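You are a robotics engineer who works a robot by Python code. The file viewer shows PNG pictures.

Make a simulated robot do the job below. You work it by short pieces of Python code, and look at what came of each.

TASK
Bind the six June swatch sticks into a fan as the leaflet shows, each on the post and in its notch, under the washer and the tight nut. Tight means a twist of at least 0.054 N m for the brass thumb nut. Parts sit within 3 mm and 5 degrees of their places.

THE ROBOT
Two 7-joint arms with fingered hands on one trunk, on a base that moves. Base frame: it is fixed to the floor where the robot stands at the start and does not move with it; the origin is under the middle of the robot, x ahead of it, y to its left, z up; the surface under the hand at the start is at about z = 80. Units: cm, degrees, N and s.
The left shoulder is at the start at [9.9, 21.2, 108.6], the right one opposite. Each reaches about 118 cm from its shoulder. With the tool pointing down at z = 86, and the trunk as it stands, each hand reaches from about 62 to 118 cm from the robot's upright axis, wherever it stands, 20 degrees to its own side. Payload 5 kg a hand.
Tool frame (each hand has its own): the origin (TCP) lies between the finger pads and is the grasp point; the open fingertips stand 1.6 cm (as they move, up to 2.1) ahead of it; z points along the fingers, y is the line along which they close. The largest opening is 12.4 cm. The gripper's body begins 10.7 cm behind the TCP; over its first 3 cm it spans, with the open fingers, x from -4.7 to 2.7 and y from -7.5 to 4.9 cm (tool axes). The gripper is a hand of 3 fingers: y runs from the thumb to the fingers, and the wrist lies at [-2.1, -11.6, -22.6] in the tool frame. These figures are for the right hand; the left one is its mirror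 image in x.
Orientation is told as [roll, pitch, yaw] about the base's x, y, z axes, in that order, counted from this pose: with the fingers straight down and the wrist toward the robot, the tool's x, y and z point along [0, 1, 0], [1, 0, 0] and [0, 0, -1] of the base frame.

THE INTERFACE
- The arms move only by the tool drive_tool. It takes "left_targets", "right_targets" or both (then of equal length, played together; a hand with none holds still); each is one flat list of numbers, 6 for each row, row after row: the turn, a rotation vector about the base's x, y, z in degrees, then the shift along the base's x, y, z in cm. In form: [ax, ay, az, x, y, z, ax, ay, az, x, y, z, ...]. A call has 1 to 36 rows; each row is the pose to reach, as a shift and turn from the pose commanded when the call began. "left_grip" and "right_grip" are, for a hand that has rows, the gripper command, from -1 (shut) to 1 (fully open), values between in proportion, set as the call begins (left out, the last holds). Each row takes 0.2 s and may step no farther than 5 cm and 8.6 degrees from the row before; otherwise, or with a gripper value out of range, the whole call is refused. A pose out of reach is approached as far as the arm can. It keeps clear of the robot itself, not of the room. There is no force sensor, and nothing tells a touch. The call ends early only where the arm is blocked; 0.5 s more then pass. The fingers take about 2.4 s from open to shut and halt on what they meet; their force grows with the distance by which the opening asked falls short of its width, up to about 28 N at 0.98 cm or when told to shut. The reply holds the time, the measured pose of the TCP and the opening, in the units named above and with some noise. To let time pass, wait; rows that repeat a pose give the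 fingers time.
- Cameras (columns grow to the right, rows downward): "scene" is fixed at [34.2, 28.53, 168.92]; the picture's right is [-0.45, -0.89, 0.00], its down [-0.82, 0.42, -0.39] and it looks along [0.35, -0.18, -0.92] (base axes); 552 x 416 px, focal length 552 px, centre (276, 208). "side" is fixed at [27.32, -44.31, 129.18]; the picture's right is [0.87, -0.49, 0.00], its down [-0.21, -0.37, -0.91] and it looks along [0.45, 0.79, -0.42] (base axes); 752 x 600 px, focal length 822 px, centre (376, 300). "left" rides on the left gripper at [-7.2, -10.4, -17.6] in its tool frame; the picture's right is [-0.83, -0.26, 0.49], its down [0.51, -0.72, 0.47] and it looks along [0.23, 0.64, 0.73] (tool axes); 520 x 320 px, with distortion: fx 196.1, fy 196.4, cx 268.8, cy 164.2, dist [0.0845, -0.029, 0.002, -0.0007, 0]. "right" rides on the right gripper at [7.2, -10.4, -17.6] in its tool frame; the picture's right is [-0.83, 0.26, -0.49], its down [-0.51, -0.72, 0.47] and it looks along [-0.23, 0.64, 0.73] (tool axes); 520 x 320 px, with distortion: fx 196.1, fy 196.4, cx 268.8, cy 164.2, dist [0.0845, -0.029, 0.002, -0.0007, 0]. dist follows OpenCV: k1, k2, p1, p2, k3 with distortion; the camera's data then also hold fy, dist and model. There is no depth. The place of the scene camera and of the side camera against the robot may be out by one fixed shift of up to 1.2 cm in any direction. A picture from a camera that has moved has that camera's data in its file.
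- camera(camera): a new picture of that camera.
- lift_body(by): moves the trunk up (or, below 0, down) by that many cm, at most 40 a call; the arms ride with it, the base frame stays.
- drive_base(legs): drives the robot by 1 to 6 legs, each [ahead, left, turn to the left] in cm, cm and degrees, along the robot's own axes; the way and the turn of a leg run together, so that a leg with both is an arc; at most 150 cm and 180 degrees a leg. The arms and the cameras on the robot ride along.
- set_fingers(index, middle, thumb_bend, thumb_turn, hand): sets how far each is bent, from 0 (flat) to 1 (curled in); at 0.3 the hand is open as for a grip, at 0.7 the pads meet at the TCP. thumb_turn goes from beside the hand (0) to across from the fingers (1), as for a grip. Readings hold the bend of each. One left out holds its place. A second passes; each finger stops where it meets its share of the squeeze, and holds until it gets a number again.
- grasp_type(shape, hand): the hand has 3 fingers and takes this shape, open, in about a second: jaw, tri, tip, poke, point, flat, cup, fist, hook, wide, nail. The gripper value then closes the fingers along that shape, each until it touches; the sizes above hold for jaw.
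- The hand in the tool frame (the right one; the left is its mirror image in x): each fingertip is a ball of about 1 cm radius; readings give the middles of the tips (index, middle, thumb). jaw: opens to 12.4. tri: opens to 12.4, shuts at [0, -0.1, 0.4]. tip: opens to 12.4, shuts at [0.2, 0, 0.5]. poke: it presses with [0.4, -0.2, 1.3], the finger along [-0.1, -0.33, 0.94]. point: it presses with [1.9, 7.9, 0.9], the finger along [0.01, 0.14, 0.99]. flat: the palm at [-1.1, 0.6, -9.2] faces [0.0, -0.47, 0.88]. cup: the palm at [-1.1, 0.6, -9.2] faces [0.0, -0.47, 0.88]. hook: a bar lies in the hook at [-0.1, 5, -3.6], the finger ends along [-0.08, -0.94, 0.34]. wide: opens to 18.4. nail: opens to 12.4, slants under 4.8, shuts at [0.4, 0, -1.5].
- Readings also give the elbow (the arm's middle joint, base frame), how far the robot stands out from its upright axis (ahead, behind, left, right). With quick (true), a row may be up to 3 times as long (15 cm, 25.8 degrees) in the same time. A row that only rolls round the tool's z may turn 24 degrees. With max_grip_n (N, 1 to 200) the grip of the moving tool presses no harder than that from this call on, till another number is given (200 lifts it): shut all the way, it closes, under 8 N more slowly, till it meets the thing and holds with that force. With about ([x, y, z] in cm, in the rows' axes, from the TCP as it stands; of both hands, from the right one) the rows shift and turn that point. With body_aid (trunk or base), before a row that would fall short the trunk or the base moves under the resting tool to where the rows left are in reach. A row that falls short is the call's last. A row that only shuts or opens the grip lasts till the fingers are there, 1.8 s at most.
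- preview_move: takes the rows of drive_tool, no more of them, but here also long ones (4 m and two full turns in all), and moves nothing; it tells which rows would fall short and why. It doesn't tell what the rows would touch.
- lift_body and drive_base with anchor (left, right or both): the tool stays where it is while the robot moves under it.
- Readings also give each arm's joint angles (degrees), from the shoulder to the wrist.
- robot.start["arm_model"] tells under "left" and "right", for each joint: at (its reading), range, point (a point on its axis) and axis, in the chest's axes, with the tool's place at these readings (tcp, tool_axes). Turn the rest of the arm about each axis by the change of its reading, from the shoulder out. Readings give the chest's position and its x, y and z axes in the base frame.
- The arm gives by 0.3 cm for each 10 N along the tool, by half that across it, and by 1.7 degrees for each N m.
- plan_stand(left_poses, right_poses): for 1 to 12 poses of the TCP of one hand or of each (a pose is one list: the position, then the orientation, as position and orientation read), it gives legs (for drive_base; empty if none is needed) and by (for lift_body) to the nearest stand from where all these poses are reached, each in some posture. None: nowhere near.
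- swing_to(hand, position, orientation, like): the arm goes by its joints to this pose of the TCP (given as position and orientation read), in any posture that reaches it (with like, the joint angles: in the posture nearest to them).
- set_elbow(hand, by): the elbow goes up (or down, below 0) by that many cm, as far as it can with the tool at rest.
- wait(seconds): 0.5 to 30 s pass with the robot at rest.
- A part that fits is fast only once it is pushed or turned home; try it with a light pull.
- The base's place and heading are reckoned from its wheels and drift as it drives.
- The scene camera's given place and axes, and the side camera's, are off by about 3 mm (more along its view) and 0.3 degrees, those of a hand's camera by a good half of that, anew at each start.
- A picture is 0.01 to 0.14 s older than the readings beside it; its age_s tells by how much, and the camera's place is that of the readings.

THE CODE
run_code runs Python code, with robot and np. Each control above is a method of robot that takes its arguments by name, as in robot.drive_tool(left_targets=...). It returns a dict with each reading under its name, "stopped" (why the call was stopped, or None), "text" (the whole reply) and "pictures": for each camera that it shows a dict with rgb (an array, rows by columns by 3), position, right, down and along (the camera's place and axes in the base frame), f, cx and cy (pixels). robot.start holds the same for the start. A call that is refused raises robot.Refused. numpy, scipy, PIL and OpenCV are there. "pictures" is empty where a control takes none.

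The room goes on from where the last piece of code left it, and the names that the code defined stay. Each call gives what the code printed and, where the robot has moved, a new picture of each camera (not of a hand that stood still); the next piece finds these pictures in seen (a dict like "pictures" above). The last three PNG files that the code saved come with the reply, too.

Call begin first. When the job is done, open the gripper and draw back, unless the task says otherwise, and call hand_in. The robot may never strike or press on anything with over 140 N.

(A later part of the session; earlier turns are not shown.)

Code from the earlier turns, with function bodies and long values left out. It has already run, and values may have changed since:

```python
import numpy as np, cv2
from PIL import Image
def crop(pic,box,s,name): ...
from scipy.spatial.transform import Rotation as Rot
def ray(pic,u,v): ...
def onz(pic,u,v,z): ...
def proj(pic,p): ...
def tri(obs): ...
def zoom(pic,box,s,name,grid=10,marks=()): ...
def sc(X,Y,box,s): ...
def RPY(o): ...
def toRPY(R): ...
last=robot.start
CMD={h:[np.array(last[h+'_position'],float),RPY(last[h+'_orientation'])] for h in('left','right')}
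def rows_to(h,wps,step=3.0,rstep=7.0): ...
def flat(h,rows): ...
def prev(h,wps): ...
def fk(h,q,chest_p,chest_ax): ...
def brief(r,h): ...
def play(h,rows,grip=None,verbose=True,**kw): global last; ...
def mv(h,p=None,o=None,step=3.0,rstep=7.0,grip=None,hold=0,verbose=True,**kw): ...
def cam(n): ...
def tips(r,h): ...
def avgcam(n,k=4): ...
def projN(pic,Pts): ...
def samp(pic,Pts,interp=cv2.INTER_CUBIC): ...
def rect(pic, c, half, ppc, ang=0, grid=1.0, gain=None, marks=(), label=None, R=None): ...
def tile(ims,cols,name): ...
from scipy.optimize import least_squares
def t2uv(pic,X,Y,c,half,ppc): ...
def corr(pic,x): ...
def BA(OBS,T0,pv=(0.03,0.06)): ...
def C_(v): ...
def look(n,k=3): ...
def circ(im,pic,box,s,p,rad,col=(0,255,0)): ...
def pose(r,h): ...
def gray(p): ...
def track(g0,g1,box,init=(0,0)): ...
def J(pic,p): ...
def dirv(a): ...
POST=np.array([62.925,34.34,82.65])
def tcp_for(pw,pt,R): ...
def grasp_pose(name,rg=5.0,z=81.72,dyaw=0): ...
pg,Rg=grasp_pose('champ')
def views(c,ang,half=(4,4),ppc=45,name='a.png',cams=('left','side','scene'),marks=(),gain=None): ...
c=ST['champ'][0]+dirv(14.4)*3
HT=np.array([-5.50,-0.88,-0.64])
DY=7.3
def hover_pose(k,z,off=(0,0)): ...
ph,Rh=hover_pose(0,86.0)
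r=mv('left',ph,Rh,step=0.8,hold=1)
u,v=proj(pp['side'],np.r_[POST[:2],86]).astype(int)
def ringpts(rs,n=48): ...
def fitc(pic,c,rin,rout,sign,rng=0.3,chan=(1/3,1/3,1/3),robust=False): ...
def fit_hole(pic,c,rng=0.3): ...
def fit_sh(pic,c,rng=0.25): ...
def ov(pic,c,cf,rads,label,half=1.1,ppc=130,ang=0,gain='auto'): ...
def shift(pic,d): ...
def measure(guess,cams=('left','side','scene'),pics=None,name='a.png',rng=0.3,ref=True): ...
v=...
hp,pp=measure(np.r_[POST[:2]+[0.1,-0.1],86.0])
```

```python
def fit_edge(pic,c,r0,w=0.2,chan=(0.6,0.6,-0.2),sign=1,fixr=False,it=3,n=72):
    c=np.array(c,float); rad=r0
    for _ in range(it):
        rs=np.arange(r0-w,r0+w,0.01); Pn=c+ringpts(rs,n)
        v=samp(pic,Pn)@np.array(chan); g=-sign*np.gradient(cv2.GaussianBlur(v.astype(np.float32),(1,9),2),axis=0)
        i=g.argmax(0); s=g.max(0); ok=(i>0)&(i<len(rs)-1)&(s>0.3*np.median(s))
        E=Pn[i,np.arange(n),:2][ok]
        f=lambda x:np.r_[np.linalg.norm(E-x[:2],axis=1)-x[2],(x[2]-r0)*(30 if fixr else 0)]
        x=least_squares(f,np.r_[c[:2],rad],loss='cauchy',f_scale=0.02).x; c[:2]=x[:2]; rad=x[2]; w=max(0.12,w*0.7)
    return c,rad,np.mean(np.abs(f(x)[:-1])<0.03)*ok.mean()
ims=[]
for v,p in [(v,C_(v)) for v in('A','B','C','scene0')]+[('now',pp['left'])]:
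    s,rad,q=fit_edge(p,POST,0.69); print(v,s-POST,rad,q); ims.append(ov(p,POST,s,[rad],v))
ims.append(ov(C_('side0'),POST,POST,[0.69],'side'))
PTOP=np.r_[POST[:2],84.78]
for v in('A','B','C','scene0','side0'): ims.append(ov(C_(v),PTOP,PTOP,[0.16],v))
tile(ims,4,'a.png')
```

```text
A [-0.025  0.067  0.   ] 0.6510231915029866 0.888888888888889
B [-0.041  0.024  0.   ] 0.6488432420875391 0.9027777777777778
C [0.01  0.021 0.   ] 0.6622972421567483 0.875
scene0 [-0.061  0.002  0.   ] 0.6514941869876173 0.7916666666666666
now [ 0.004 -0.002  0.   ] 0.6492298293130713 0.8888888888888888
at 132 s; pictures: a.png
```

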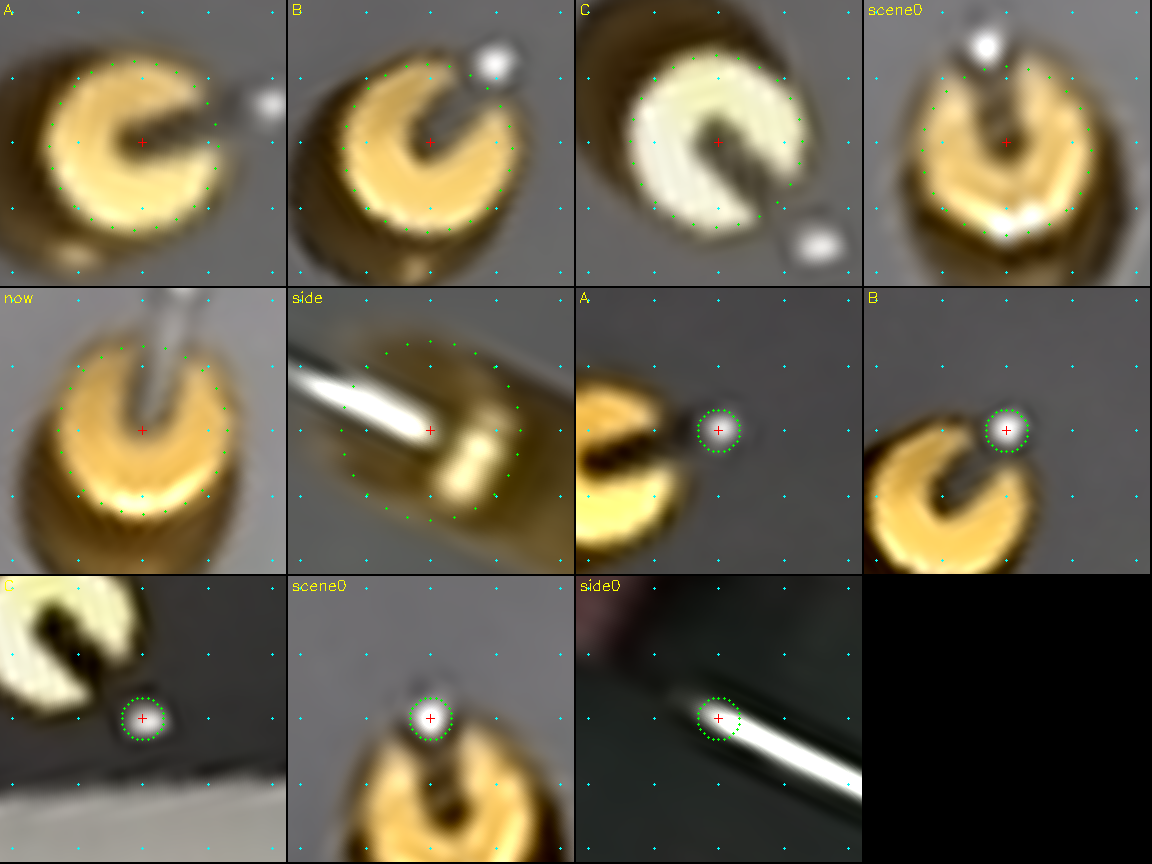

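```python
SH=np.r_[POST[:2],82.53]
def measure(guess,cams=('left','side','scene'),pics=None,name='a.png',rng=0.25,ref=True):
    pics=pics or {n:look(n) for n in cams}; ims=[]; obs=[]
    if ref:
        s,_=fit_sh(pics['left'],SH); s,rad,q=fit_edge(pics['left'],s,0.65,w=0.15,fixr=True)
        ims.append(ov(pics['left'],SH,s,[0.65],'sh'))
        pics['left']=shift(pics['left'],SH-s); print('left cam corr',SH-s,round(q,2))
    for n in cams:
        hh,q=fit_hole(pics[n],guess,rng*(1.8 if n=='side' else 1)); ims.append(ov(pics[n],np.array(guess),hh,[0.225,0.55],n)); obs.append((pics[n],*proj(pics[n],hh)))
        print(n,hh[:2]-POST[:2],round(q,1))
    p,e=tri(obs); print('hole',p,'off',p[:2]-POST[:2],e)
    tile(ims,4,name); return p,pics
def rel(d,h='left',**kw): return mv(h,CMD[h][0]+np.array(d,float),**kw)
rel([-0.08,0.11,-0.9],step=0.3)
hp,pp=measure(np.r_[POST[:2],85.32])
```

```text
t=132.8 pos=[65.99, 39.0, 84.54] ori=[0.3, 0.1, -24.4] w=0.48 bend=[0.74, 0.99, 0.5, 1.0] stop=None
left cam corr [-0.003  0.047  0.   ] 0.74
left [-0.02  -0.068] 37.9
side [-0.028 -0.228] 61.7
scene [ 0.068 -0.108] 46.2
hole [62.981 34.251 85.236] off [ 0.056 -0.089] [array([-0.2, -0.2]), array([0.2, 0. ]), array([0. , 0.3])]
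at 133 s; pictures: scene, left, side, a.png
```

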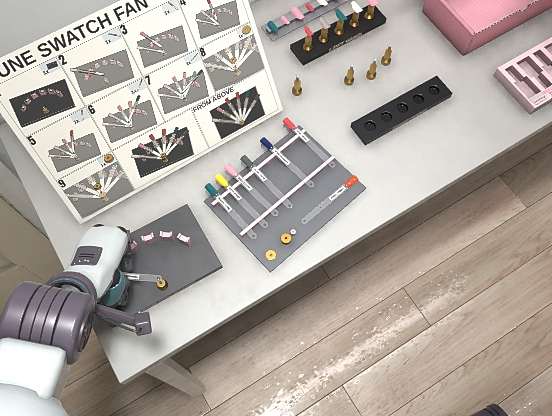

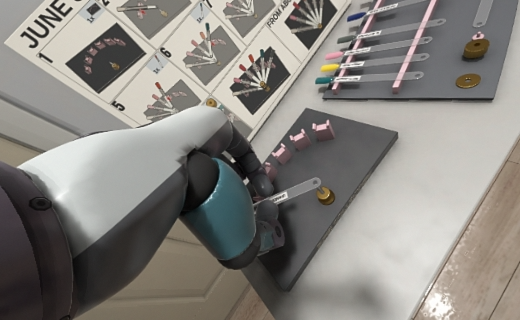

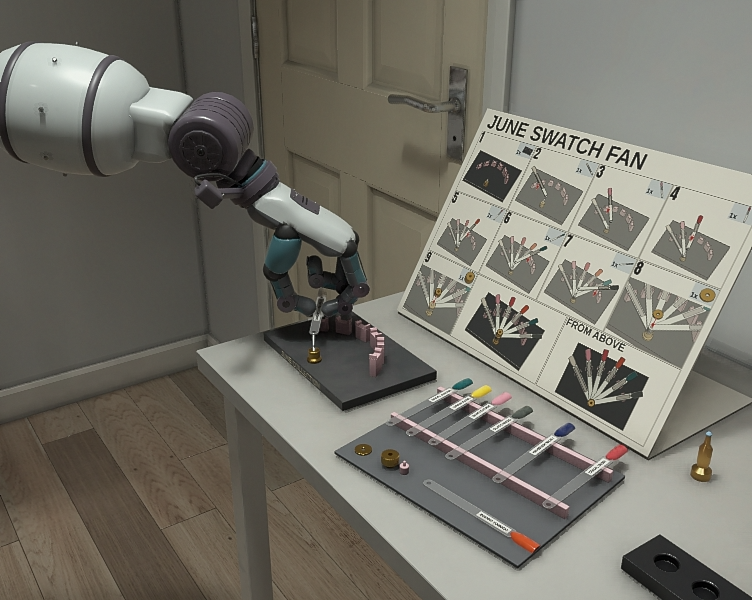

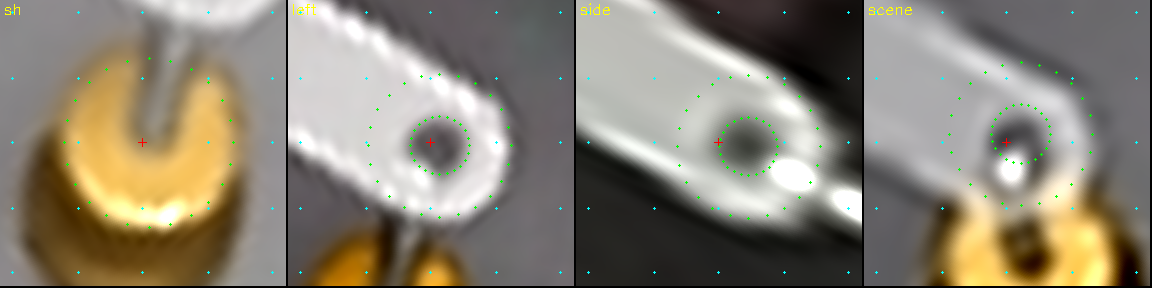

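```python
rel([-0.04,0.09,-0.1],step=0.3)
hp,pp=measure(np.r_[POST[:2],85.15],cams=('left','side'))
```

```text
t=133.4 pos=[65.89, 39.11, 84.4] ori=[0.3, 0.1, -24.4] w=0.48 bend=[0.74, 0.99, 0.5, 1.0] stop=None
left cam corr [ 0.052 -0.072  0.   ] 0.67
left [0.084 0.028] 33.9
side [0.092 0.18 ] 55.3
hole [62.958 34.381 85.23 ] off [0.033 0.041] [array([0., 0.]), array([ 0., -0.])]
at 133 s; pictures: scene, side, a.png
```

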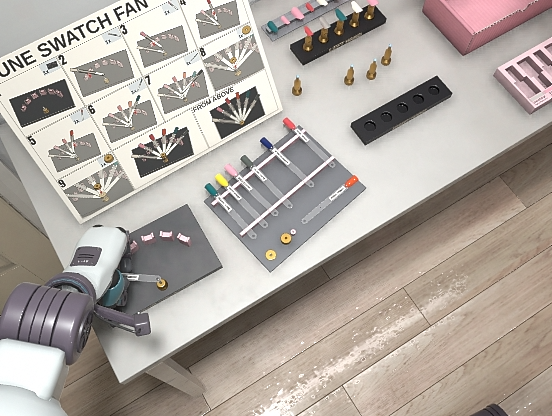

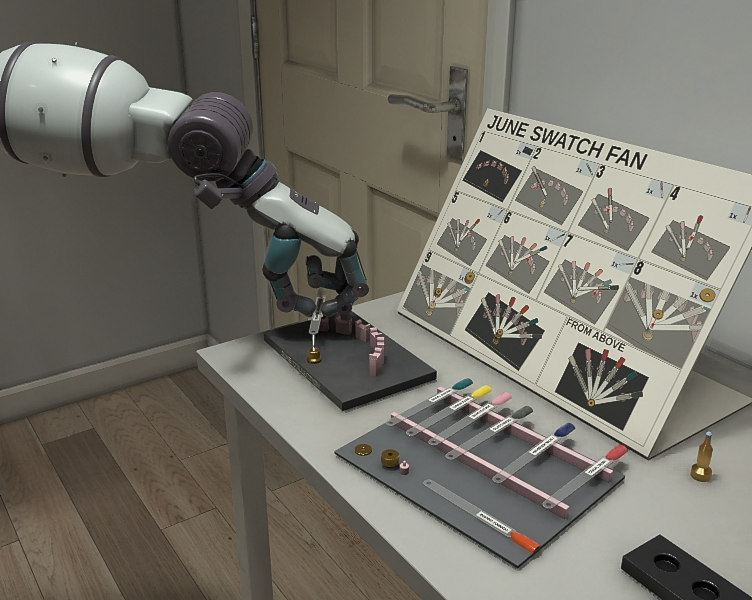

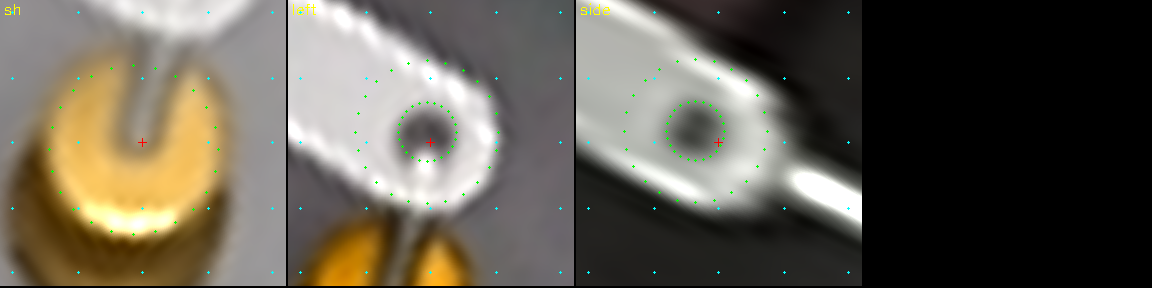

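```python
def descend(steps,hp,pics,d0=(0,0),name='a.png',lim=1.6):
    L0=pics['left']; u,v=proj(L0,hp); ui,vi=int(round(u)),int(round(v))
    us,vs=proj(pics['side'],POST+[0,0,1.5]).astype(int)
    a=[zoom(L0,(ui-22,vi-12,ui+14,vi+20),6,None,grid=0,marks=[(u,v)])]; b=[zoom(pics['side'],(us-18,vs-16,us+18,vs+16),6,None,grid=0)]
    for i,s in enumerate(steps):
        r=rel([d0[0]*(i==0),d0[1]*(i==0),-s],step=0.15,verbose=False)
        L1=look('left',2); S1=look('side',2)
        print(round(CMD['left'][0][2],2),r['left_position'],r['left_width'])
        a.append(zoom(L1,(ui-22,vi-12,ui+14,vi+20),6,None,grid=0,marks=[(u,v)])); b.append(zoom(S1,(us-18,vs-16,us+18,vs+16),6,None,grid=0))
    tile(a+b,len(a),name); return {'left':L1,'side':S1}
pq=descend([0.2,0.2,0.2,0.2],hp,pp,d0=(-0.02,-0.02))
```

```text
84.16 [65.74, 39.17, 84.25] 0.45
83.96 [65.91, 39.17, 84.16] 0.46
83.76 [65.84, 39.24, 83.88] 0.47
83.56 [65.86, 39.14, 83.73] 0.47
at 136 s; pictures: scene, left, side, a.png
```

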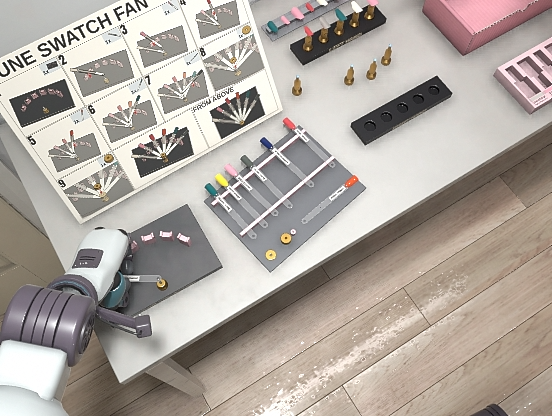

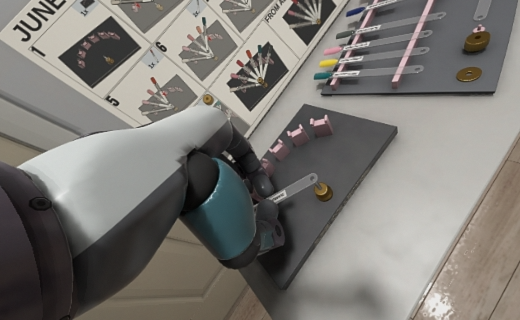

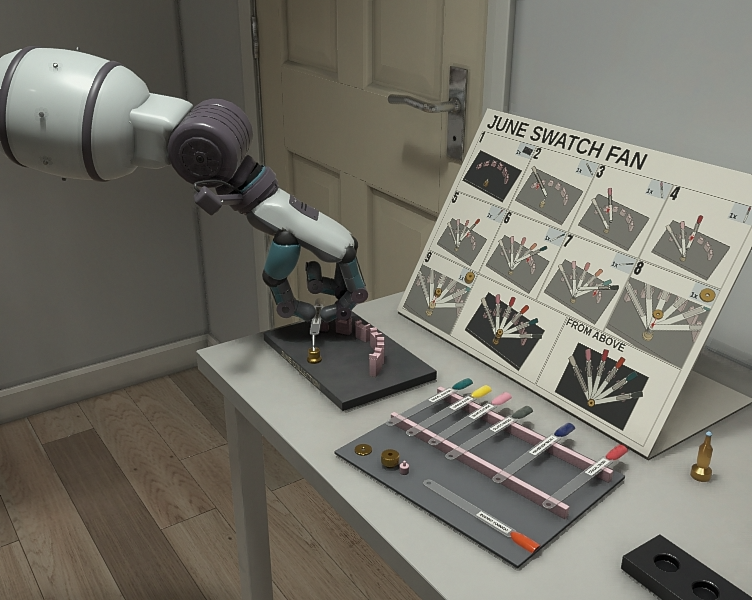

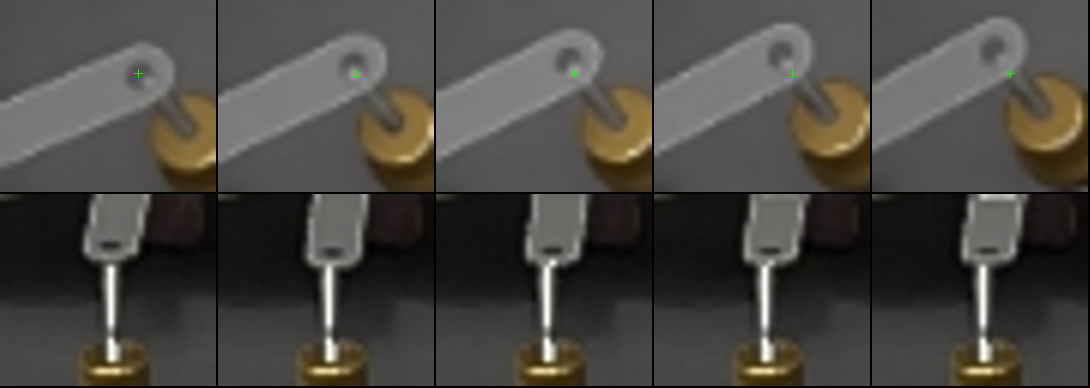

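```python
hp,pp=measure(np.r_[POST[:2],85.1],cams=('left','side','scene'),name='b.png')
rel([0,0,0.6],step=0.2)
hp,pp=measure(np.r_[POST[:2],85.6],cams=('left','side','scene'))
tile([rect(pp[n],hp+dirv(58.4)*5.5,(8.5,3),55,ang=58.4,label=n) for n in pp],3,'c.png')
```

```text
left cam corr [0.104 0.062 0.   ] 0.79
left [ 0.092 -0.028] 37.1
side [0.124 0.012] 49.3
scene [ 0.164 -0.044] 46.0
hole [63.042 34.307 85.117] off [ 0.117 -0.033] [array([-0.2, -0.3]), array([0.1, 0. ]), array([0. , 0.3])]
t=136.8 pos=[65.71, 39.16, 84.09] ori=[0.3, 0.1, -24.4] w=0.46 bend=[0.75, 0.99, 0.51, 1.0] stop=None
left cam corr [-0.101  0.054  0.   ] 0.83
left [-0.076 -0.052] 41.1
side [-0.308  0.372] 33.1
scene [ 0.012 -0.14 ] 58.0
hole [62.653 34.284 85.869] off [-0.272 -0.056] [array([ 0.6, -0.2]), array([ 1.8, -0.7]), array([-0.2,  1.4])]
at 137 s; pictures: scene, left, side, b.png, a.png, c.png
```

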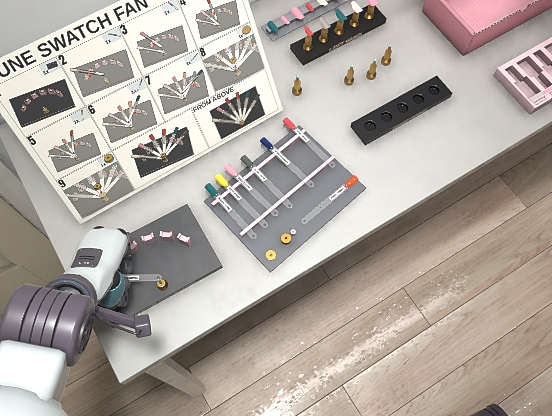

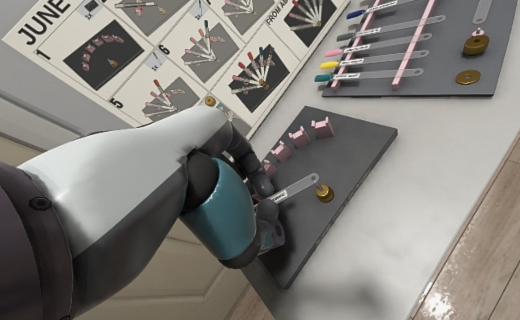

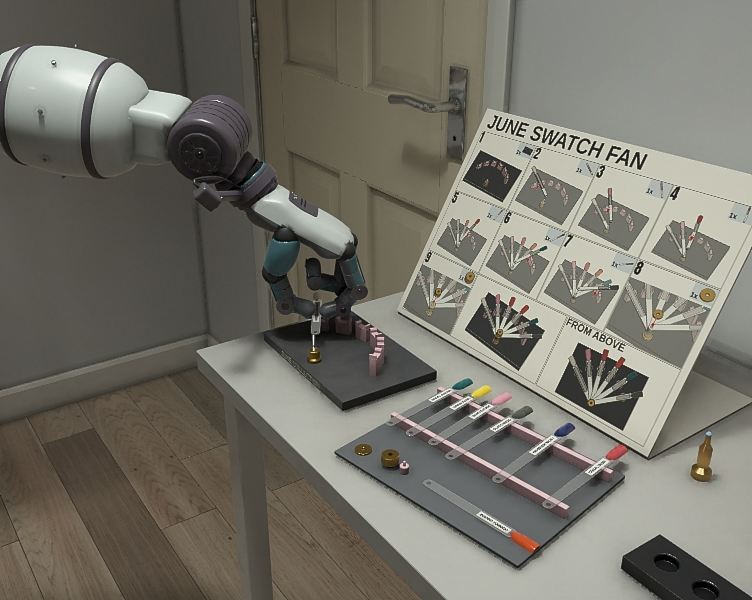

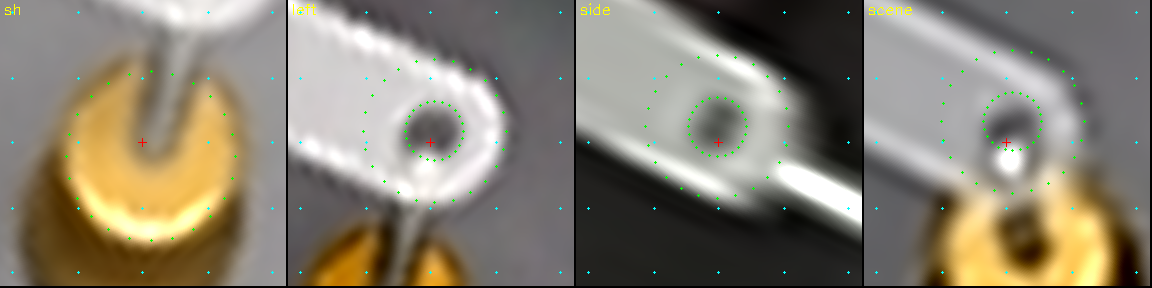

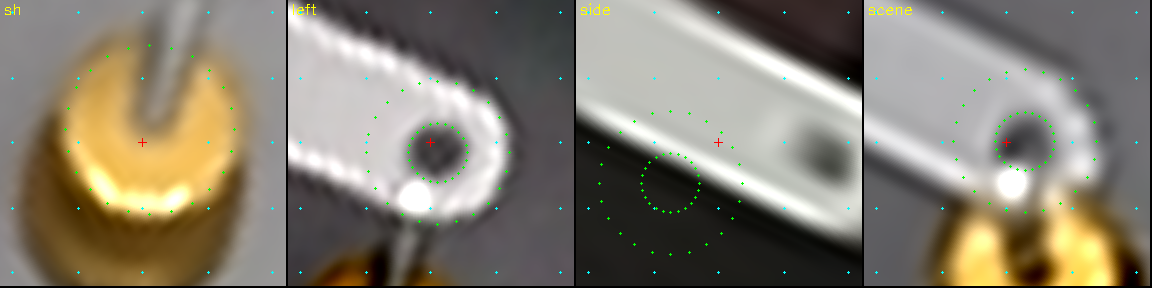

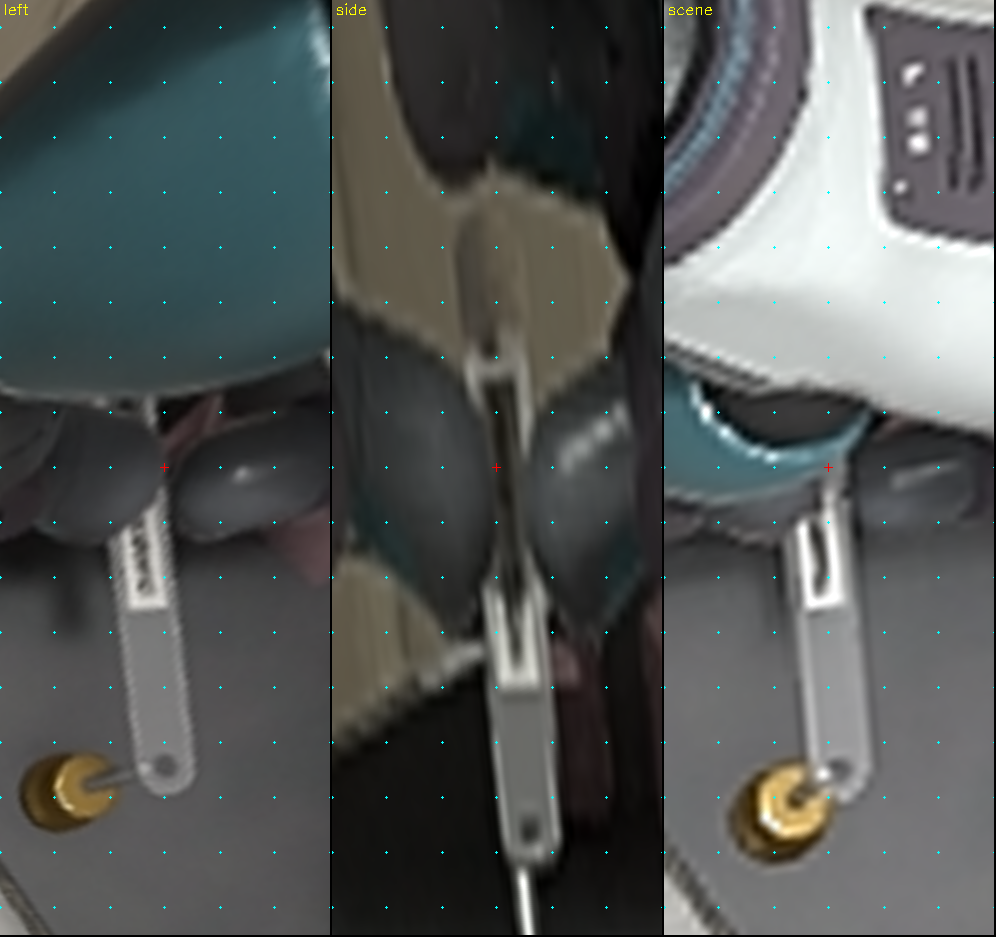

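```python
def measure(guess,cams=('left','side','scene'),pics=None,name='a.png',rng=0.25,ref=True,quiet=False):
    pics=pics or {n:look(n) for n in cams}; pics=dict(pics); ims=[]; obs=[]; guess=np.array(guess,float)
    if ref:
        s,_=fit_sh(pics['left'],SH); s,rad,q=fit_edge(pics['left'],s,0.65,w=0.15,fixr=True)
        ims.append(ov(pics['left'],SH,s,[0.65],'sh'))
        pics['left']=shift(pics['left'],SH-s)
        if not quiet: print('left cam corr',SH-s,round(q,2))
    hl,q=fit_hole(pics['left'],guess,rng); o,d=ray(pics['left'],*proj(pics['left'],hl))
    cands=[o+d*(z-o[2])/d[2] for z in guess[2]+np.arange(-0.6,0.61,0.04)]
    def sc3(pic,c):
        a=samp(pic,c+ringpts([0.06,0.12,0.18],24)).mean(); b=samp(pic,c+ringpts([0.27,0.33,0.39],24)).mean(2).mean(0)
        return np.percentile(b,30)-a
    g2=cands[int(np.argmax([sc3(pics['side'],c) for c in cands]))]
    for n in cams:
        hh,q=fit_hole(pics[n],g2,0.16); ims.append(ov(pics[n],np.r_[POST[:2],g2[2]] if np.linalg.norm(g2[:2]-POST[:2])<0.5 else g2,hh,[0.225,0.55],n)); obs.append((pics[n],*proj(pics[n],hh)))
    p,e=tri(obs); print('hole z %.2f'%p[2],'off',p[:2]-POST[:2],'res',np.ravel(e),'leftpx',np.round(obs[0][1:],2),'cmd',CMD['left'][0],'meas',last['left_position'])
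    if name: tile(ims,4,name)
    return p,pics
hp,pp=measure(np.r_[POST[:2],85.3],pics=pp,name='b.png')
for i in range(3):
    rel([0,0,0.3],step=0.2,verbose=False)
    hp,pp=measure(hp+[0,0,0.25])
tile([rect(pp[n],hp+dirv(58.4)*5.5,(8.5,3),55,ang=58.4,label=n) for n in pp],3,'c.png')
```

```text
left cam corr [-0.004  0.001  0.   ] 0.79
hole z 85.18 off [ 0.178 -0.113] res [-0.1 -0.1 -0.2  0.1  0.  -0.1] leftpx [312.88 177.86] cmd [65.85  39.171 84.16 ] meas [65.71, 39.16, 84.09]
left cam corr [-0.064 -0.009  0.   ] 0.9
hole z 85.55 off [ 0.345 -0.235] res [-0.1 -0.1 -0.1  0.1 -0.   0. ] leftpx [312.69 177.03] cmd [65.85  39.171 84.46 ] meas [65.87, 39.08, 84.48]
left cam corr [-0.137  0.102  0.   ] 0.82
hole z 85.87 off [ 0.352 -0.231] res [ 0.  -0.2 -0.3  0.2 -0.1 -0.1] leftpx [312.61 177.04] cmd [65.85  39.171 84.76 ] meas [65.91, 39.23, 84.85]
left cam corr [-0.04   0.114  0.   ] 0.81
hole z 86.22 off [ 0.371 -0.244] res [ 0.1 -0.1 -0.2  0.1 -0.1 -0.1] leftpx [312.53 177.05] cmd [65.85  39.171 85.06 ] meas [65.86, 39.11, 85.26]
at 139 s; pictures: scene, left, side, b.png, a.png, c.png
```

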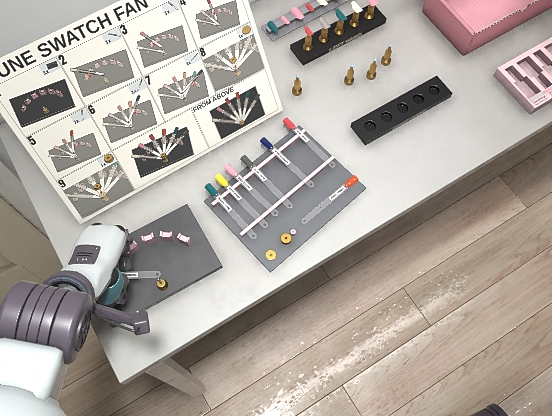

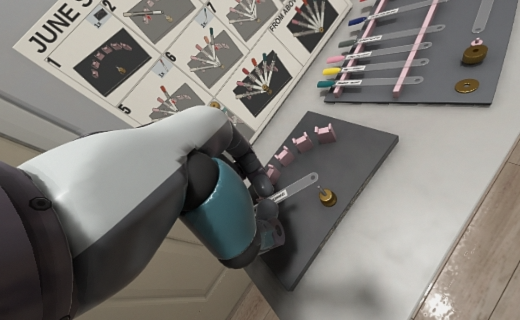

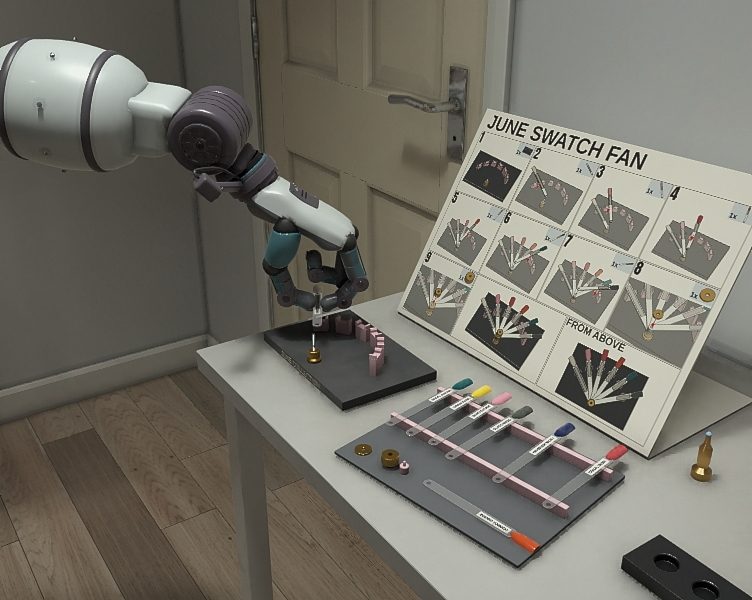

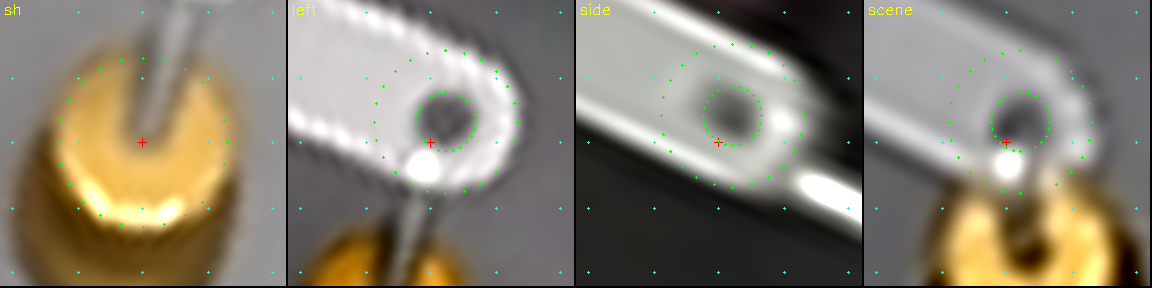

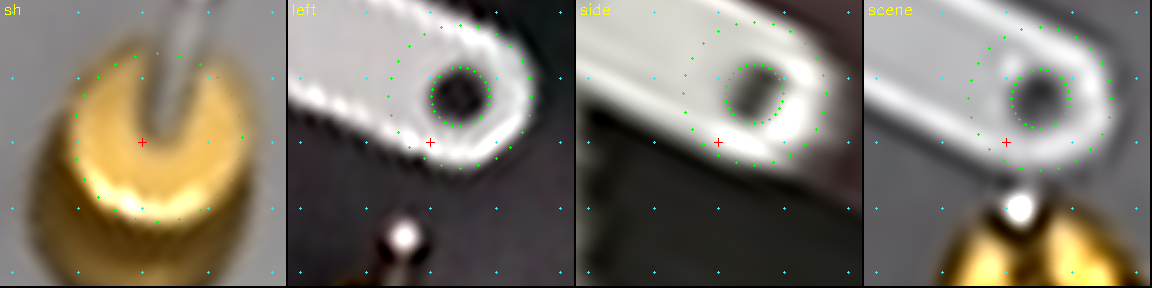

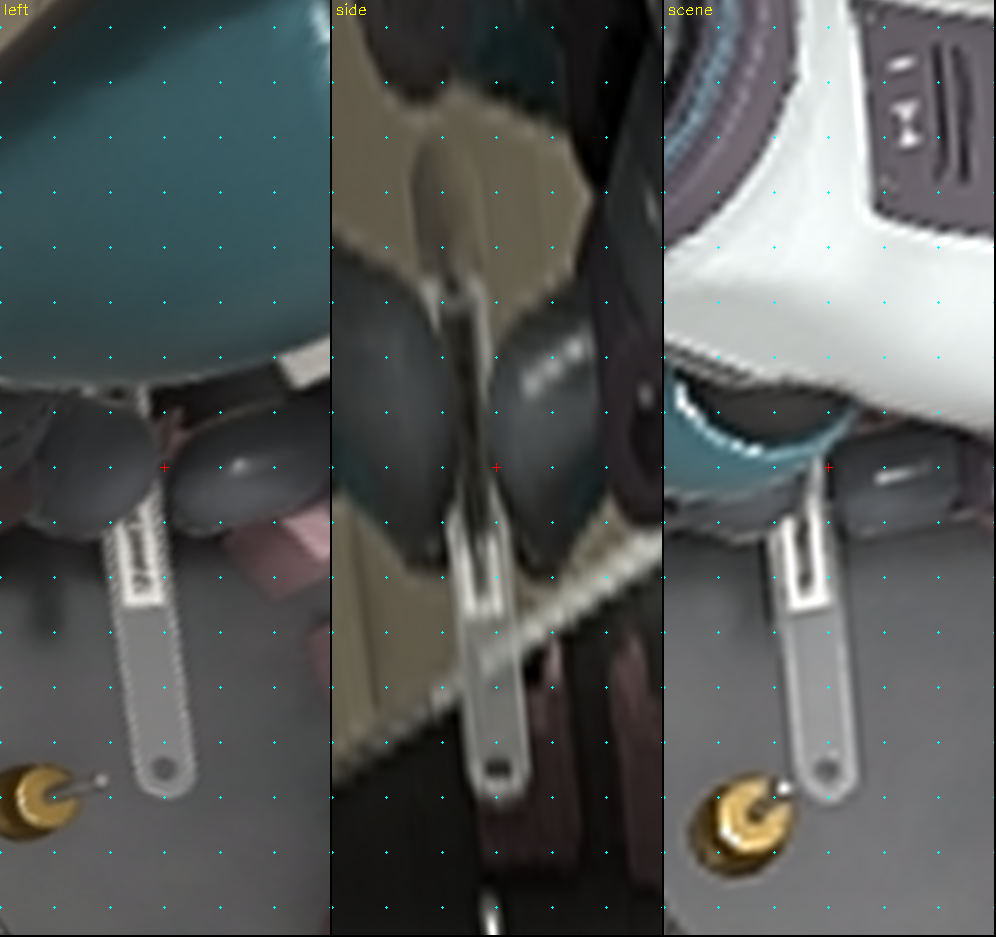

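```python
def r2uv(pic,c,half,ppc,ang,X,Y):
    hx,hy=(half,half) if np.isscalar(half) else half
    n,m=int(2*hx*ppc),int(2*hy*ppc); X=X%(m+2); Y=Y%(n+2)
    return proj(pic,np.array(c)+dirv(ang)*(n/2-0.5-Y)/ppc+dirv(ang+90)*(m/2-0.5-X)/ppc)
cc=hp+dirv(58.4)*5.5
lab,e=tri([(pp[n],*r2uv(pp[n],cc,(8.5,3),55,58.4,*xy)) for n,xy in dict(left=(146,605),side=(484,613),scene=(807,609)).items()])
d=lab-hp; print(d,np.linalg.norm(d),np.degrees(np.arctan2(d[1],d[0])),np.degrees(np.arcsin(d[2]/np.linalg.norm(d))),e)
# far end of the clear part, r=10.1, seen in the side view
o,dd=ray(pp['side'],*r2uv(pp['side'],cc,(8.5,3),55,58.4,452,275))
ts=np.linspace(90,120,3000); Q=o+ts[:,None]*dd; i=np.argmin(np.abs(np.linalg.norm(Q-hp,axis=1)-10.1)+1e3*((Q-hp)@dirv(58)<0))
d=Q[i]-hp; print(d,np.degrees(np.arctan2(d[1],d[0])),np.degrees(np.arcsin(d[2]/np.linalg.norm(d))))
```

```text
[ 1.312  2.704 -0.091] 3.0072826347869483 64.11245273742308 -1.72957372610553 [array([0.3, 0. ]), array([-0.4,  0.1]), array([-0.2, -0.4])]
[ 4.473  9.046 -0.483] 63.68759136412374 -2.7414883329509165
at 139 s; pictures: none, as the robot has not moved
```

```python
def turn_about(p,Rd,h='left',d=(0,0,0),**kw):
    p0,Ra=CMD[h]; rv=Rot.from_matrix(Rd).as_rotvec(); n=max(1,int(np.ceil(np.degrees(np.linalg.norm(rv))/kw.pop('rstep',2))),int(np.ceil(np.linalg.norm(d)/0.5)))
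    rows=[]
    for i in range(1,n+1):
        Ri=Rot.from_rotvec(rv*i/n).as_matrix(); rows.append((p+Ri@(p0-p)+np.array(d)*i/n,Ri@Ra))
    return play(h,rows,**kw)
def Rz(a): return Rot.from_euler('z',a,degrees=True).as_matrix()
def Rup(az,a): return Rot.from_rotvec(-dirv(az+90)*np.radians(a)).as_matrix()   # raises the end that points along az
LB0,LB1,LT=np.array([79.95,43.0,80.1]),np.array([84.45,1.2,80.3]),np.array([94.8,44.5,106.6])
LN=np.cross(LB1-LB0,LT-LB0); LN/=np.linalg.norm(LN)
class Tracker:
    def __init__(s,pic,hole,excl=None):
        s.p0=pic; g=s.g(pic); s.g0=g
        mask=np.zeros(g.shape,np.uint8); mask[8:-8,290:-8]=255; mask[8:95,150:290]=255
        if excl is None:
            uv=proj(pic,hole); cv2.line(mask,(265,205),(int(uv[0]),int(uv[1])),0,46)
        f=cv2.goodFeaturesToTrack(g,300,0.01,5,mask=mask)[:,0]
        Pn=[];keep=[]
        for u,v in f:
            o,d=ray(pic,u,v)
            if d[2]>-0.3: continue
            p=o+d*(81.3-o[2])/d[2]
            if (p-LB0)@LN*((o-LB0)@LN)<0:
                p=o+d*((LB0-o)@LN)/(d@LN)
                if not(1<p[1]<44): continue
            elif p[0]<57 or p[1]>46 or p[1]<-8: continue
            elif 6.8<np.linalg.norm(p[:2]-POST[:2])<10.5 and p[0]>65: p=o+d*(83.0-o[2])/d[2]
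            elif np.linalg.norm(p[:2]-POST[:2])<2.5: p=o+d*(82.5-o[2])/d[2]
            Pn.append(p);keep.append((u,v))
        s.P=np.array(Pn); s.uv=np.array(keep,np.float32)
        M=np.array([pic['right'],pic['down'],pic['along']]); s.v=M@(np.array(hole)-pic['position'])
    def g(s,pic):
        g=gray(pic); g=np.log(g+15); g=g-cv2.GaussianBlur(g,(0,0),5)
        return np.clip(128+g*150,0,255).astype(np.uint8)
    def __call__(s,pic):
        init=projN(pic,s.P).astype(np.float32)
        f,st,er=cv2.calcOpticalFlowPyrLK(s.g0,s.g(pic),s.uv[:,None],init[:,None].copy(),winSize=(11,11),maxLevel=1,flags=cv2.OPTFLOW_USE_INITIAL_FLOW,criteria=(3,50,0.001))
        ok=st[:,0]>0; f=f[ok,0]; Pn=s.P[ok]
        fun=lambda x:np.r_[((projN(corr(pic,x),Pn)-f)/0.15).ravel(),x[:3]/0.2,x[3:]/0.05]
        x=least_squares(fun,np.zeros(6),loss='cauchy').x; pc=corr(pic,x)
        s.q=(ok.sum(),round(float(np.median(np.abs(fun(x)[:-6]))*0.15),2))
        return pc['position']+np.array([pc['right'],pc['down'],pc['along']]).T@s.v,pc
turn_about(hp,Rup(58.4,3.5)@Rz(-5.4),d=[-0.37,0.24,-0.2])
hp,pp=measure(np.r_[POST[:2],86.0])
TK=Tracker(pp['left'],hp); print(len(TK.P))
for d in([0.15,0,0],[0,0.15,0],[-0.15,-0.15,-0.3]):
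    rel(d,verbose=False); vh,pc=TK(look('left',2)); print('virtual',vh-np.r_[POST[:2],0],TK.q)
    measure(vh,name=None,quiet=True)
```

```text
t=140.0 pos=[66.06, 39.23, 85.24] ori=[3.4, 0.1, -29.6] w=0.46 bend=[0.75, 0.99, 0.51, 1.0] stop=None
left cam corr [0.101 0.073 0.   ] 0.85
hole z 86.00 off [0.046 0.048] res [-0.1 -0.2 -0.2  0.2 -0.1 -0. ] leftpx [312.52 176.94] cmd [65.978 39.199 85.209] meas [66.06, 39.23, 85.24]
206
virtual [ 0.089  0.035 85.974] (np.int64(206), 0.04)
hole z 85.94 off [0.102 0.049] res [-0.  -0.2 -0.3  0.2 -0.1 -0.1] leftpx [312.48 177.  ] cmd [66.128 39.199 85.209] meas [66.11, 39.11, 85.19]
virtual [ 0.143  0.141 85.955] (np.int64(206), 0.04)
hole z 85.86 off [0.164 0.238] res [-0.  -0.  -0.2  0.1 -0.  -0.1] leftpx [312.17 178.03] cmd [66.128 39.349 85.209] meas [66.16, 39.33, 85.22]
virtual [-0.048  0.051 85.66 ] (np.int64(206), 0.06)
hole z 85.54 off [-0.029  0.157] res [-0.1  0.  -0.2  0.1  0.  -0.2] leftpx [312.18 178.07] cmd [65.978 39.199 84.909] meas [65.99, 39.25, 84.92]
at 142 s; pictures: scene, left, side, a.png
```

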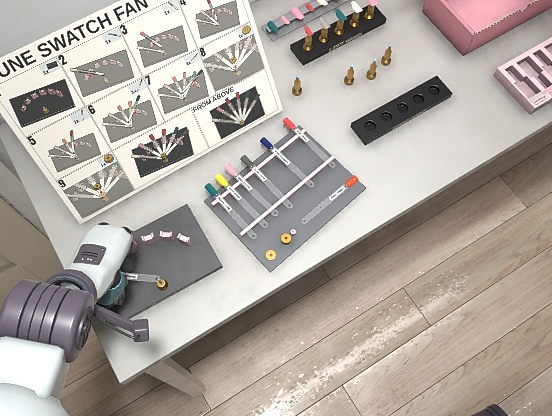

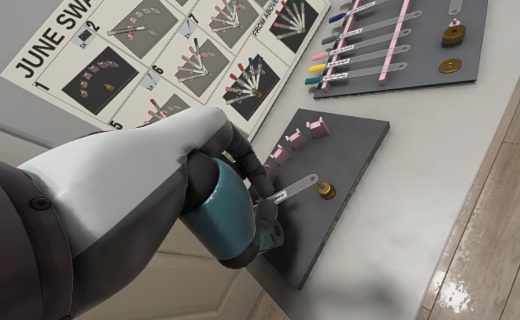

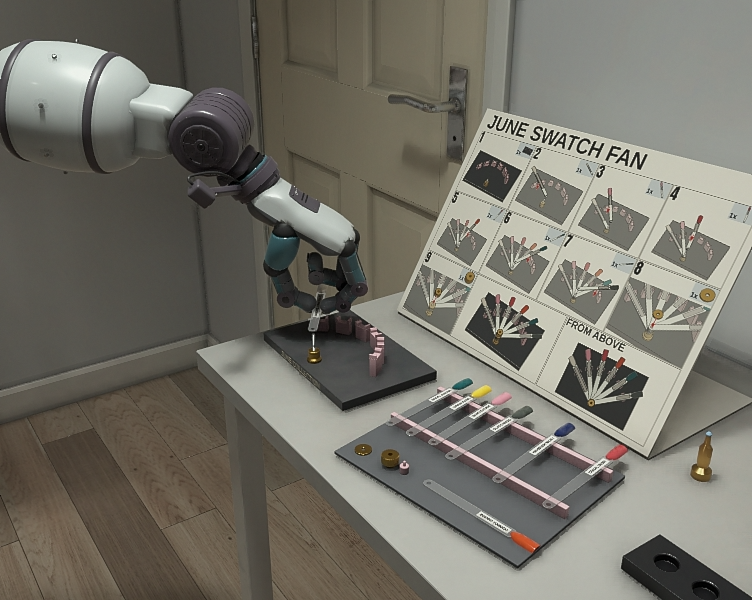

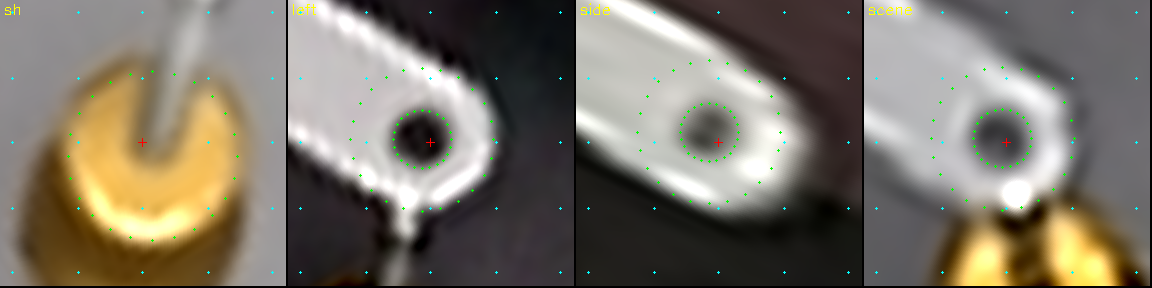

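```python
def holepx(pic,uv0,depth=19.8):
    o,d=ray(pic,*uv0); g=o+d*depth; h,q=fit_hole(pic,g,0.3); return proj(pic,h),q
uv=np.array([312.2,178.0])
gl0=gray(look('left',2))
for i in range(14):
    r=robot.wait(seconds=0.7); p=look('left',1); uv,q=holepx(p,uv)
    try: a=track(gl0,gray(p),(256,176,272,194)); b=track(gl0,gray(p),(262,222,284,246))
    except Exception: a=b=None
    print(r['t'],np.round(uv,2),r['left_width'],a,b)
```

```text
142.4 [312.24 178.04] 0.41 [0.059 0.007] [-0.138 -0.203]
143.1 [312.21 178.05] 0.41 [0.033 0.015] [-0.155 -0.209]
143.8 [312.18 178.06] 0.41 [0.117 0.042] [-0.141 -0.202]
144.5 [312.22 178.1 ] 0.41 [0.052 0.061] [-0.167 -0.188]
145.2 [312.15 178.18] 0.41 [0.118 0.091] [-0.186 -0.243]
145.9 [312.17 178.12] 0.41 [0.088 0.074] [-0.147 -0.209]
146.6 [312.18 178.06] 0.41 [0.096 0.051] [-0.152 -0.211]
147.3 [310.61 175.1 ] 0.29 [0.061 0.374] [ 0.294 -0.563]
148.0 [310.58 175.11] 0.29 [0.146 0.348] [ 0.32  -0.572]
148.7 [310.66 175.08] 0.29 [0.117 0.397] [ 0.321 -0.563]
149.4 [310.57 175.06] 0.29 [0.102 0.291] [ 0.318 -0.568]
150.1 [310.54 175.07] 0.29 [0.134 0.29 ] [ 0.318 -0.59 ]
150.8 [310.58 175.11] 0.29 [0.101 0.338] [ 0.322 -0.586]
151.5 [310.55 175.12] 0.29 [0.112 0.372] [ 0.305 -0.603]
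at 151 s; pictures: scene, side
```

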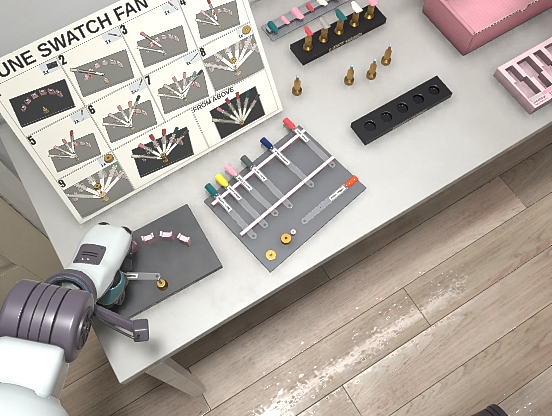

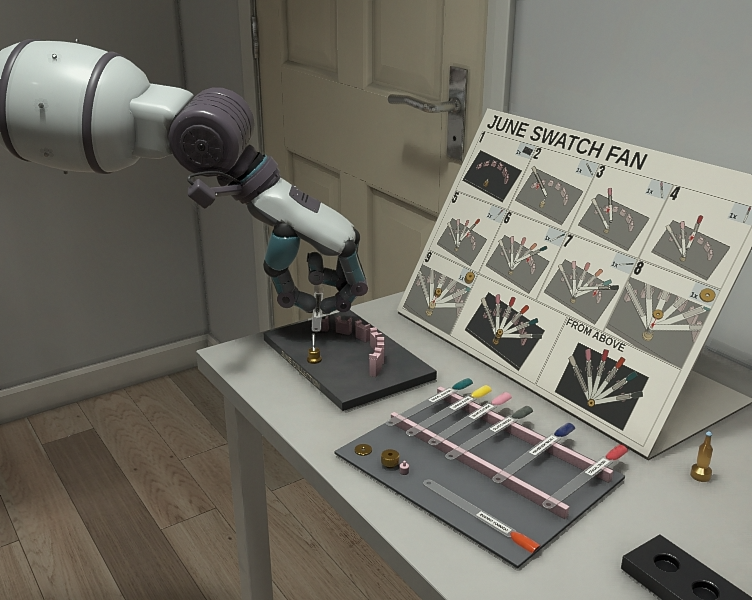

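```python
print(r['left_fingertips']); last=r
hp,pp=measure(np.r_[POST[:2]+[0.2,-0.1],85.7],rng=0.4)
tile([rect(pp[n],hp+dirv(58.4)*5.5,(8.5,3),55,ang=58.4,label=n) for n in pp],3,'c.png')
u,v=proj(pp['side'],hp).astype(int)
im=zoom(look('side',6),(u-30,v-50,u+40,v+20),15,None); Image.fromarray(np.clip(255*(im/255.)**0.65,0,255).astype(np.uint8)).save('b.png')
```

```text
[[-0.6, 1.12, -1.44], [1.37, -0.42, -6.79], [-0.27, -1.29, -1.57]]
left cam corr [-0.064  0.048  0.   ] 0.82
hole z 85.53 off [ 0.323 -0.058] res [ 0.1 -0.2 -0.1  0.1 -0.1 -0. ] leftpx [310.6  175.09] cmd [65.978 39.199 84.909] meas [66.01, 39.25, 84.94]
at 151 s; pictures: a.png, c.png, b.png
```

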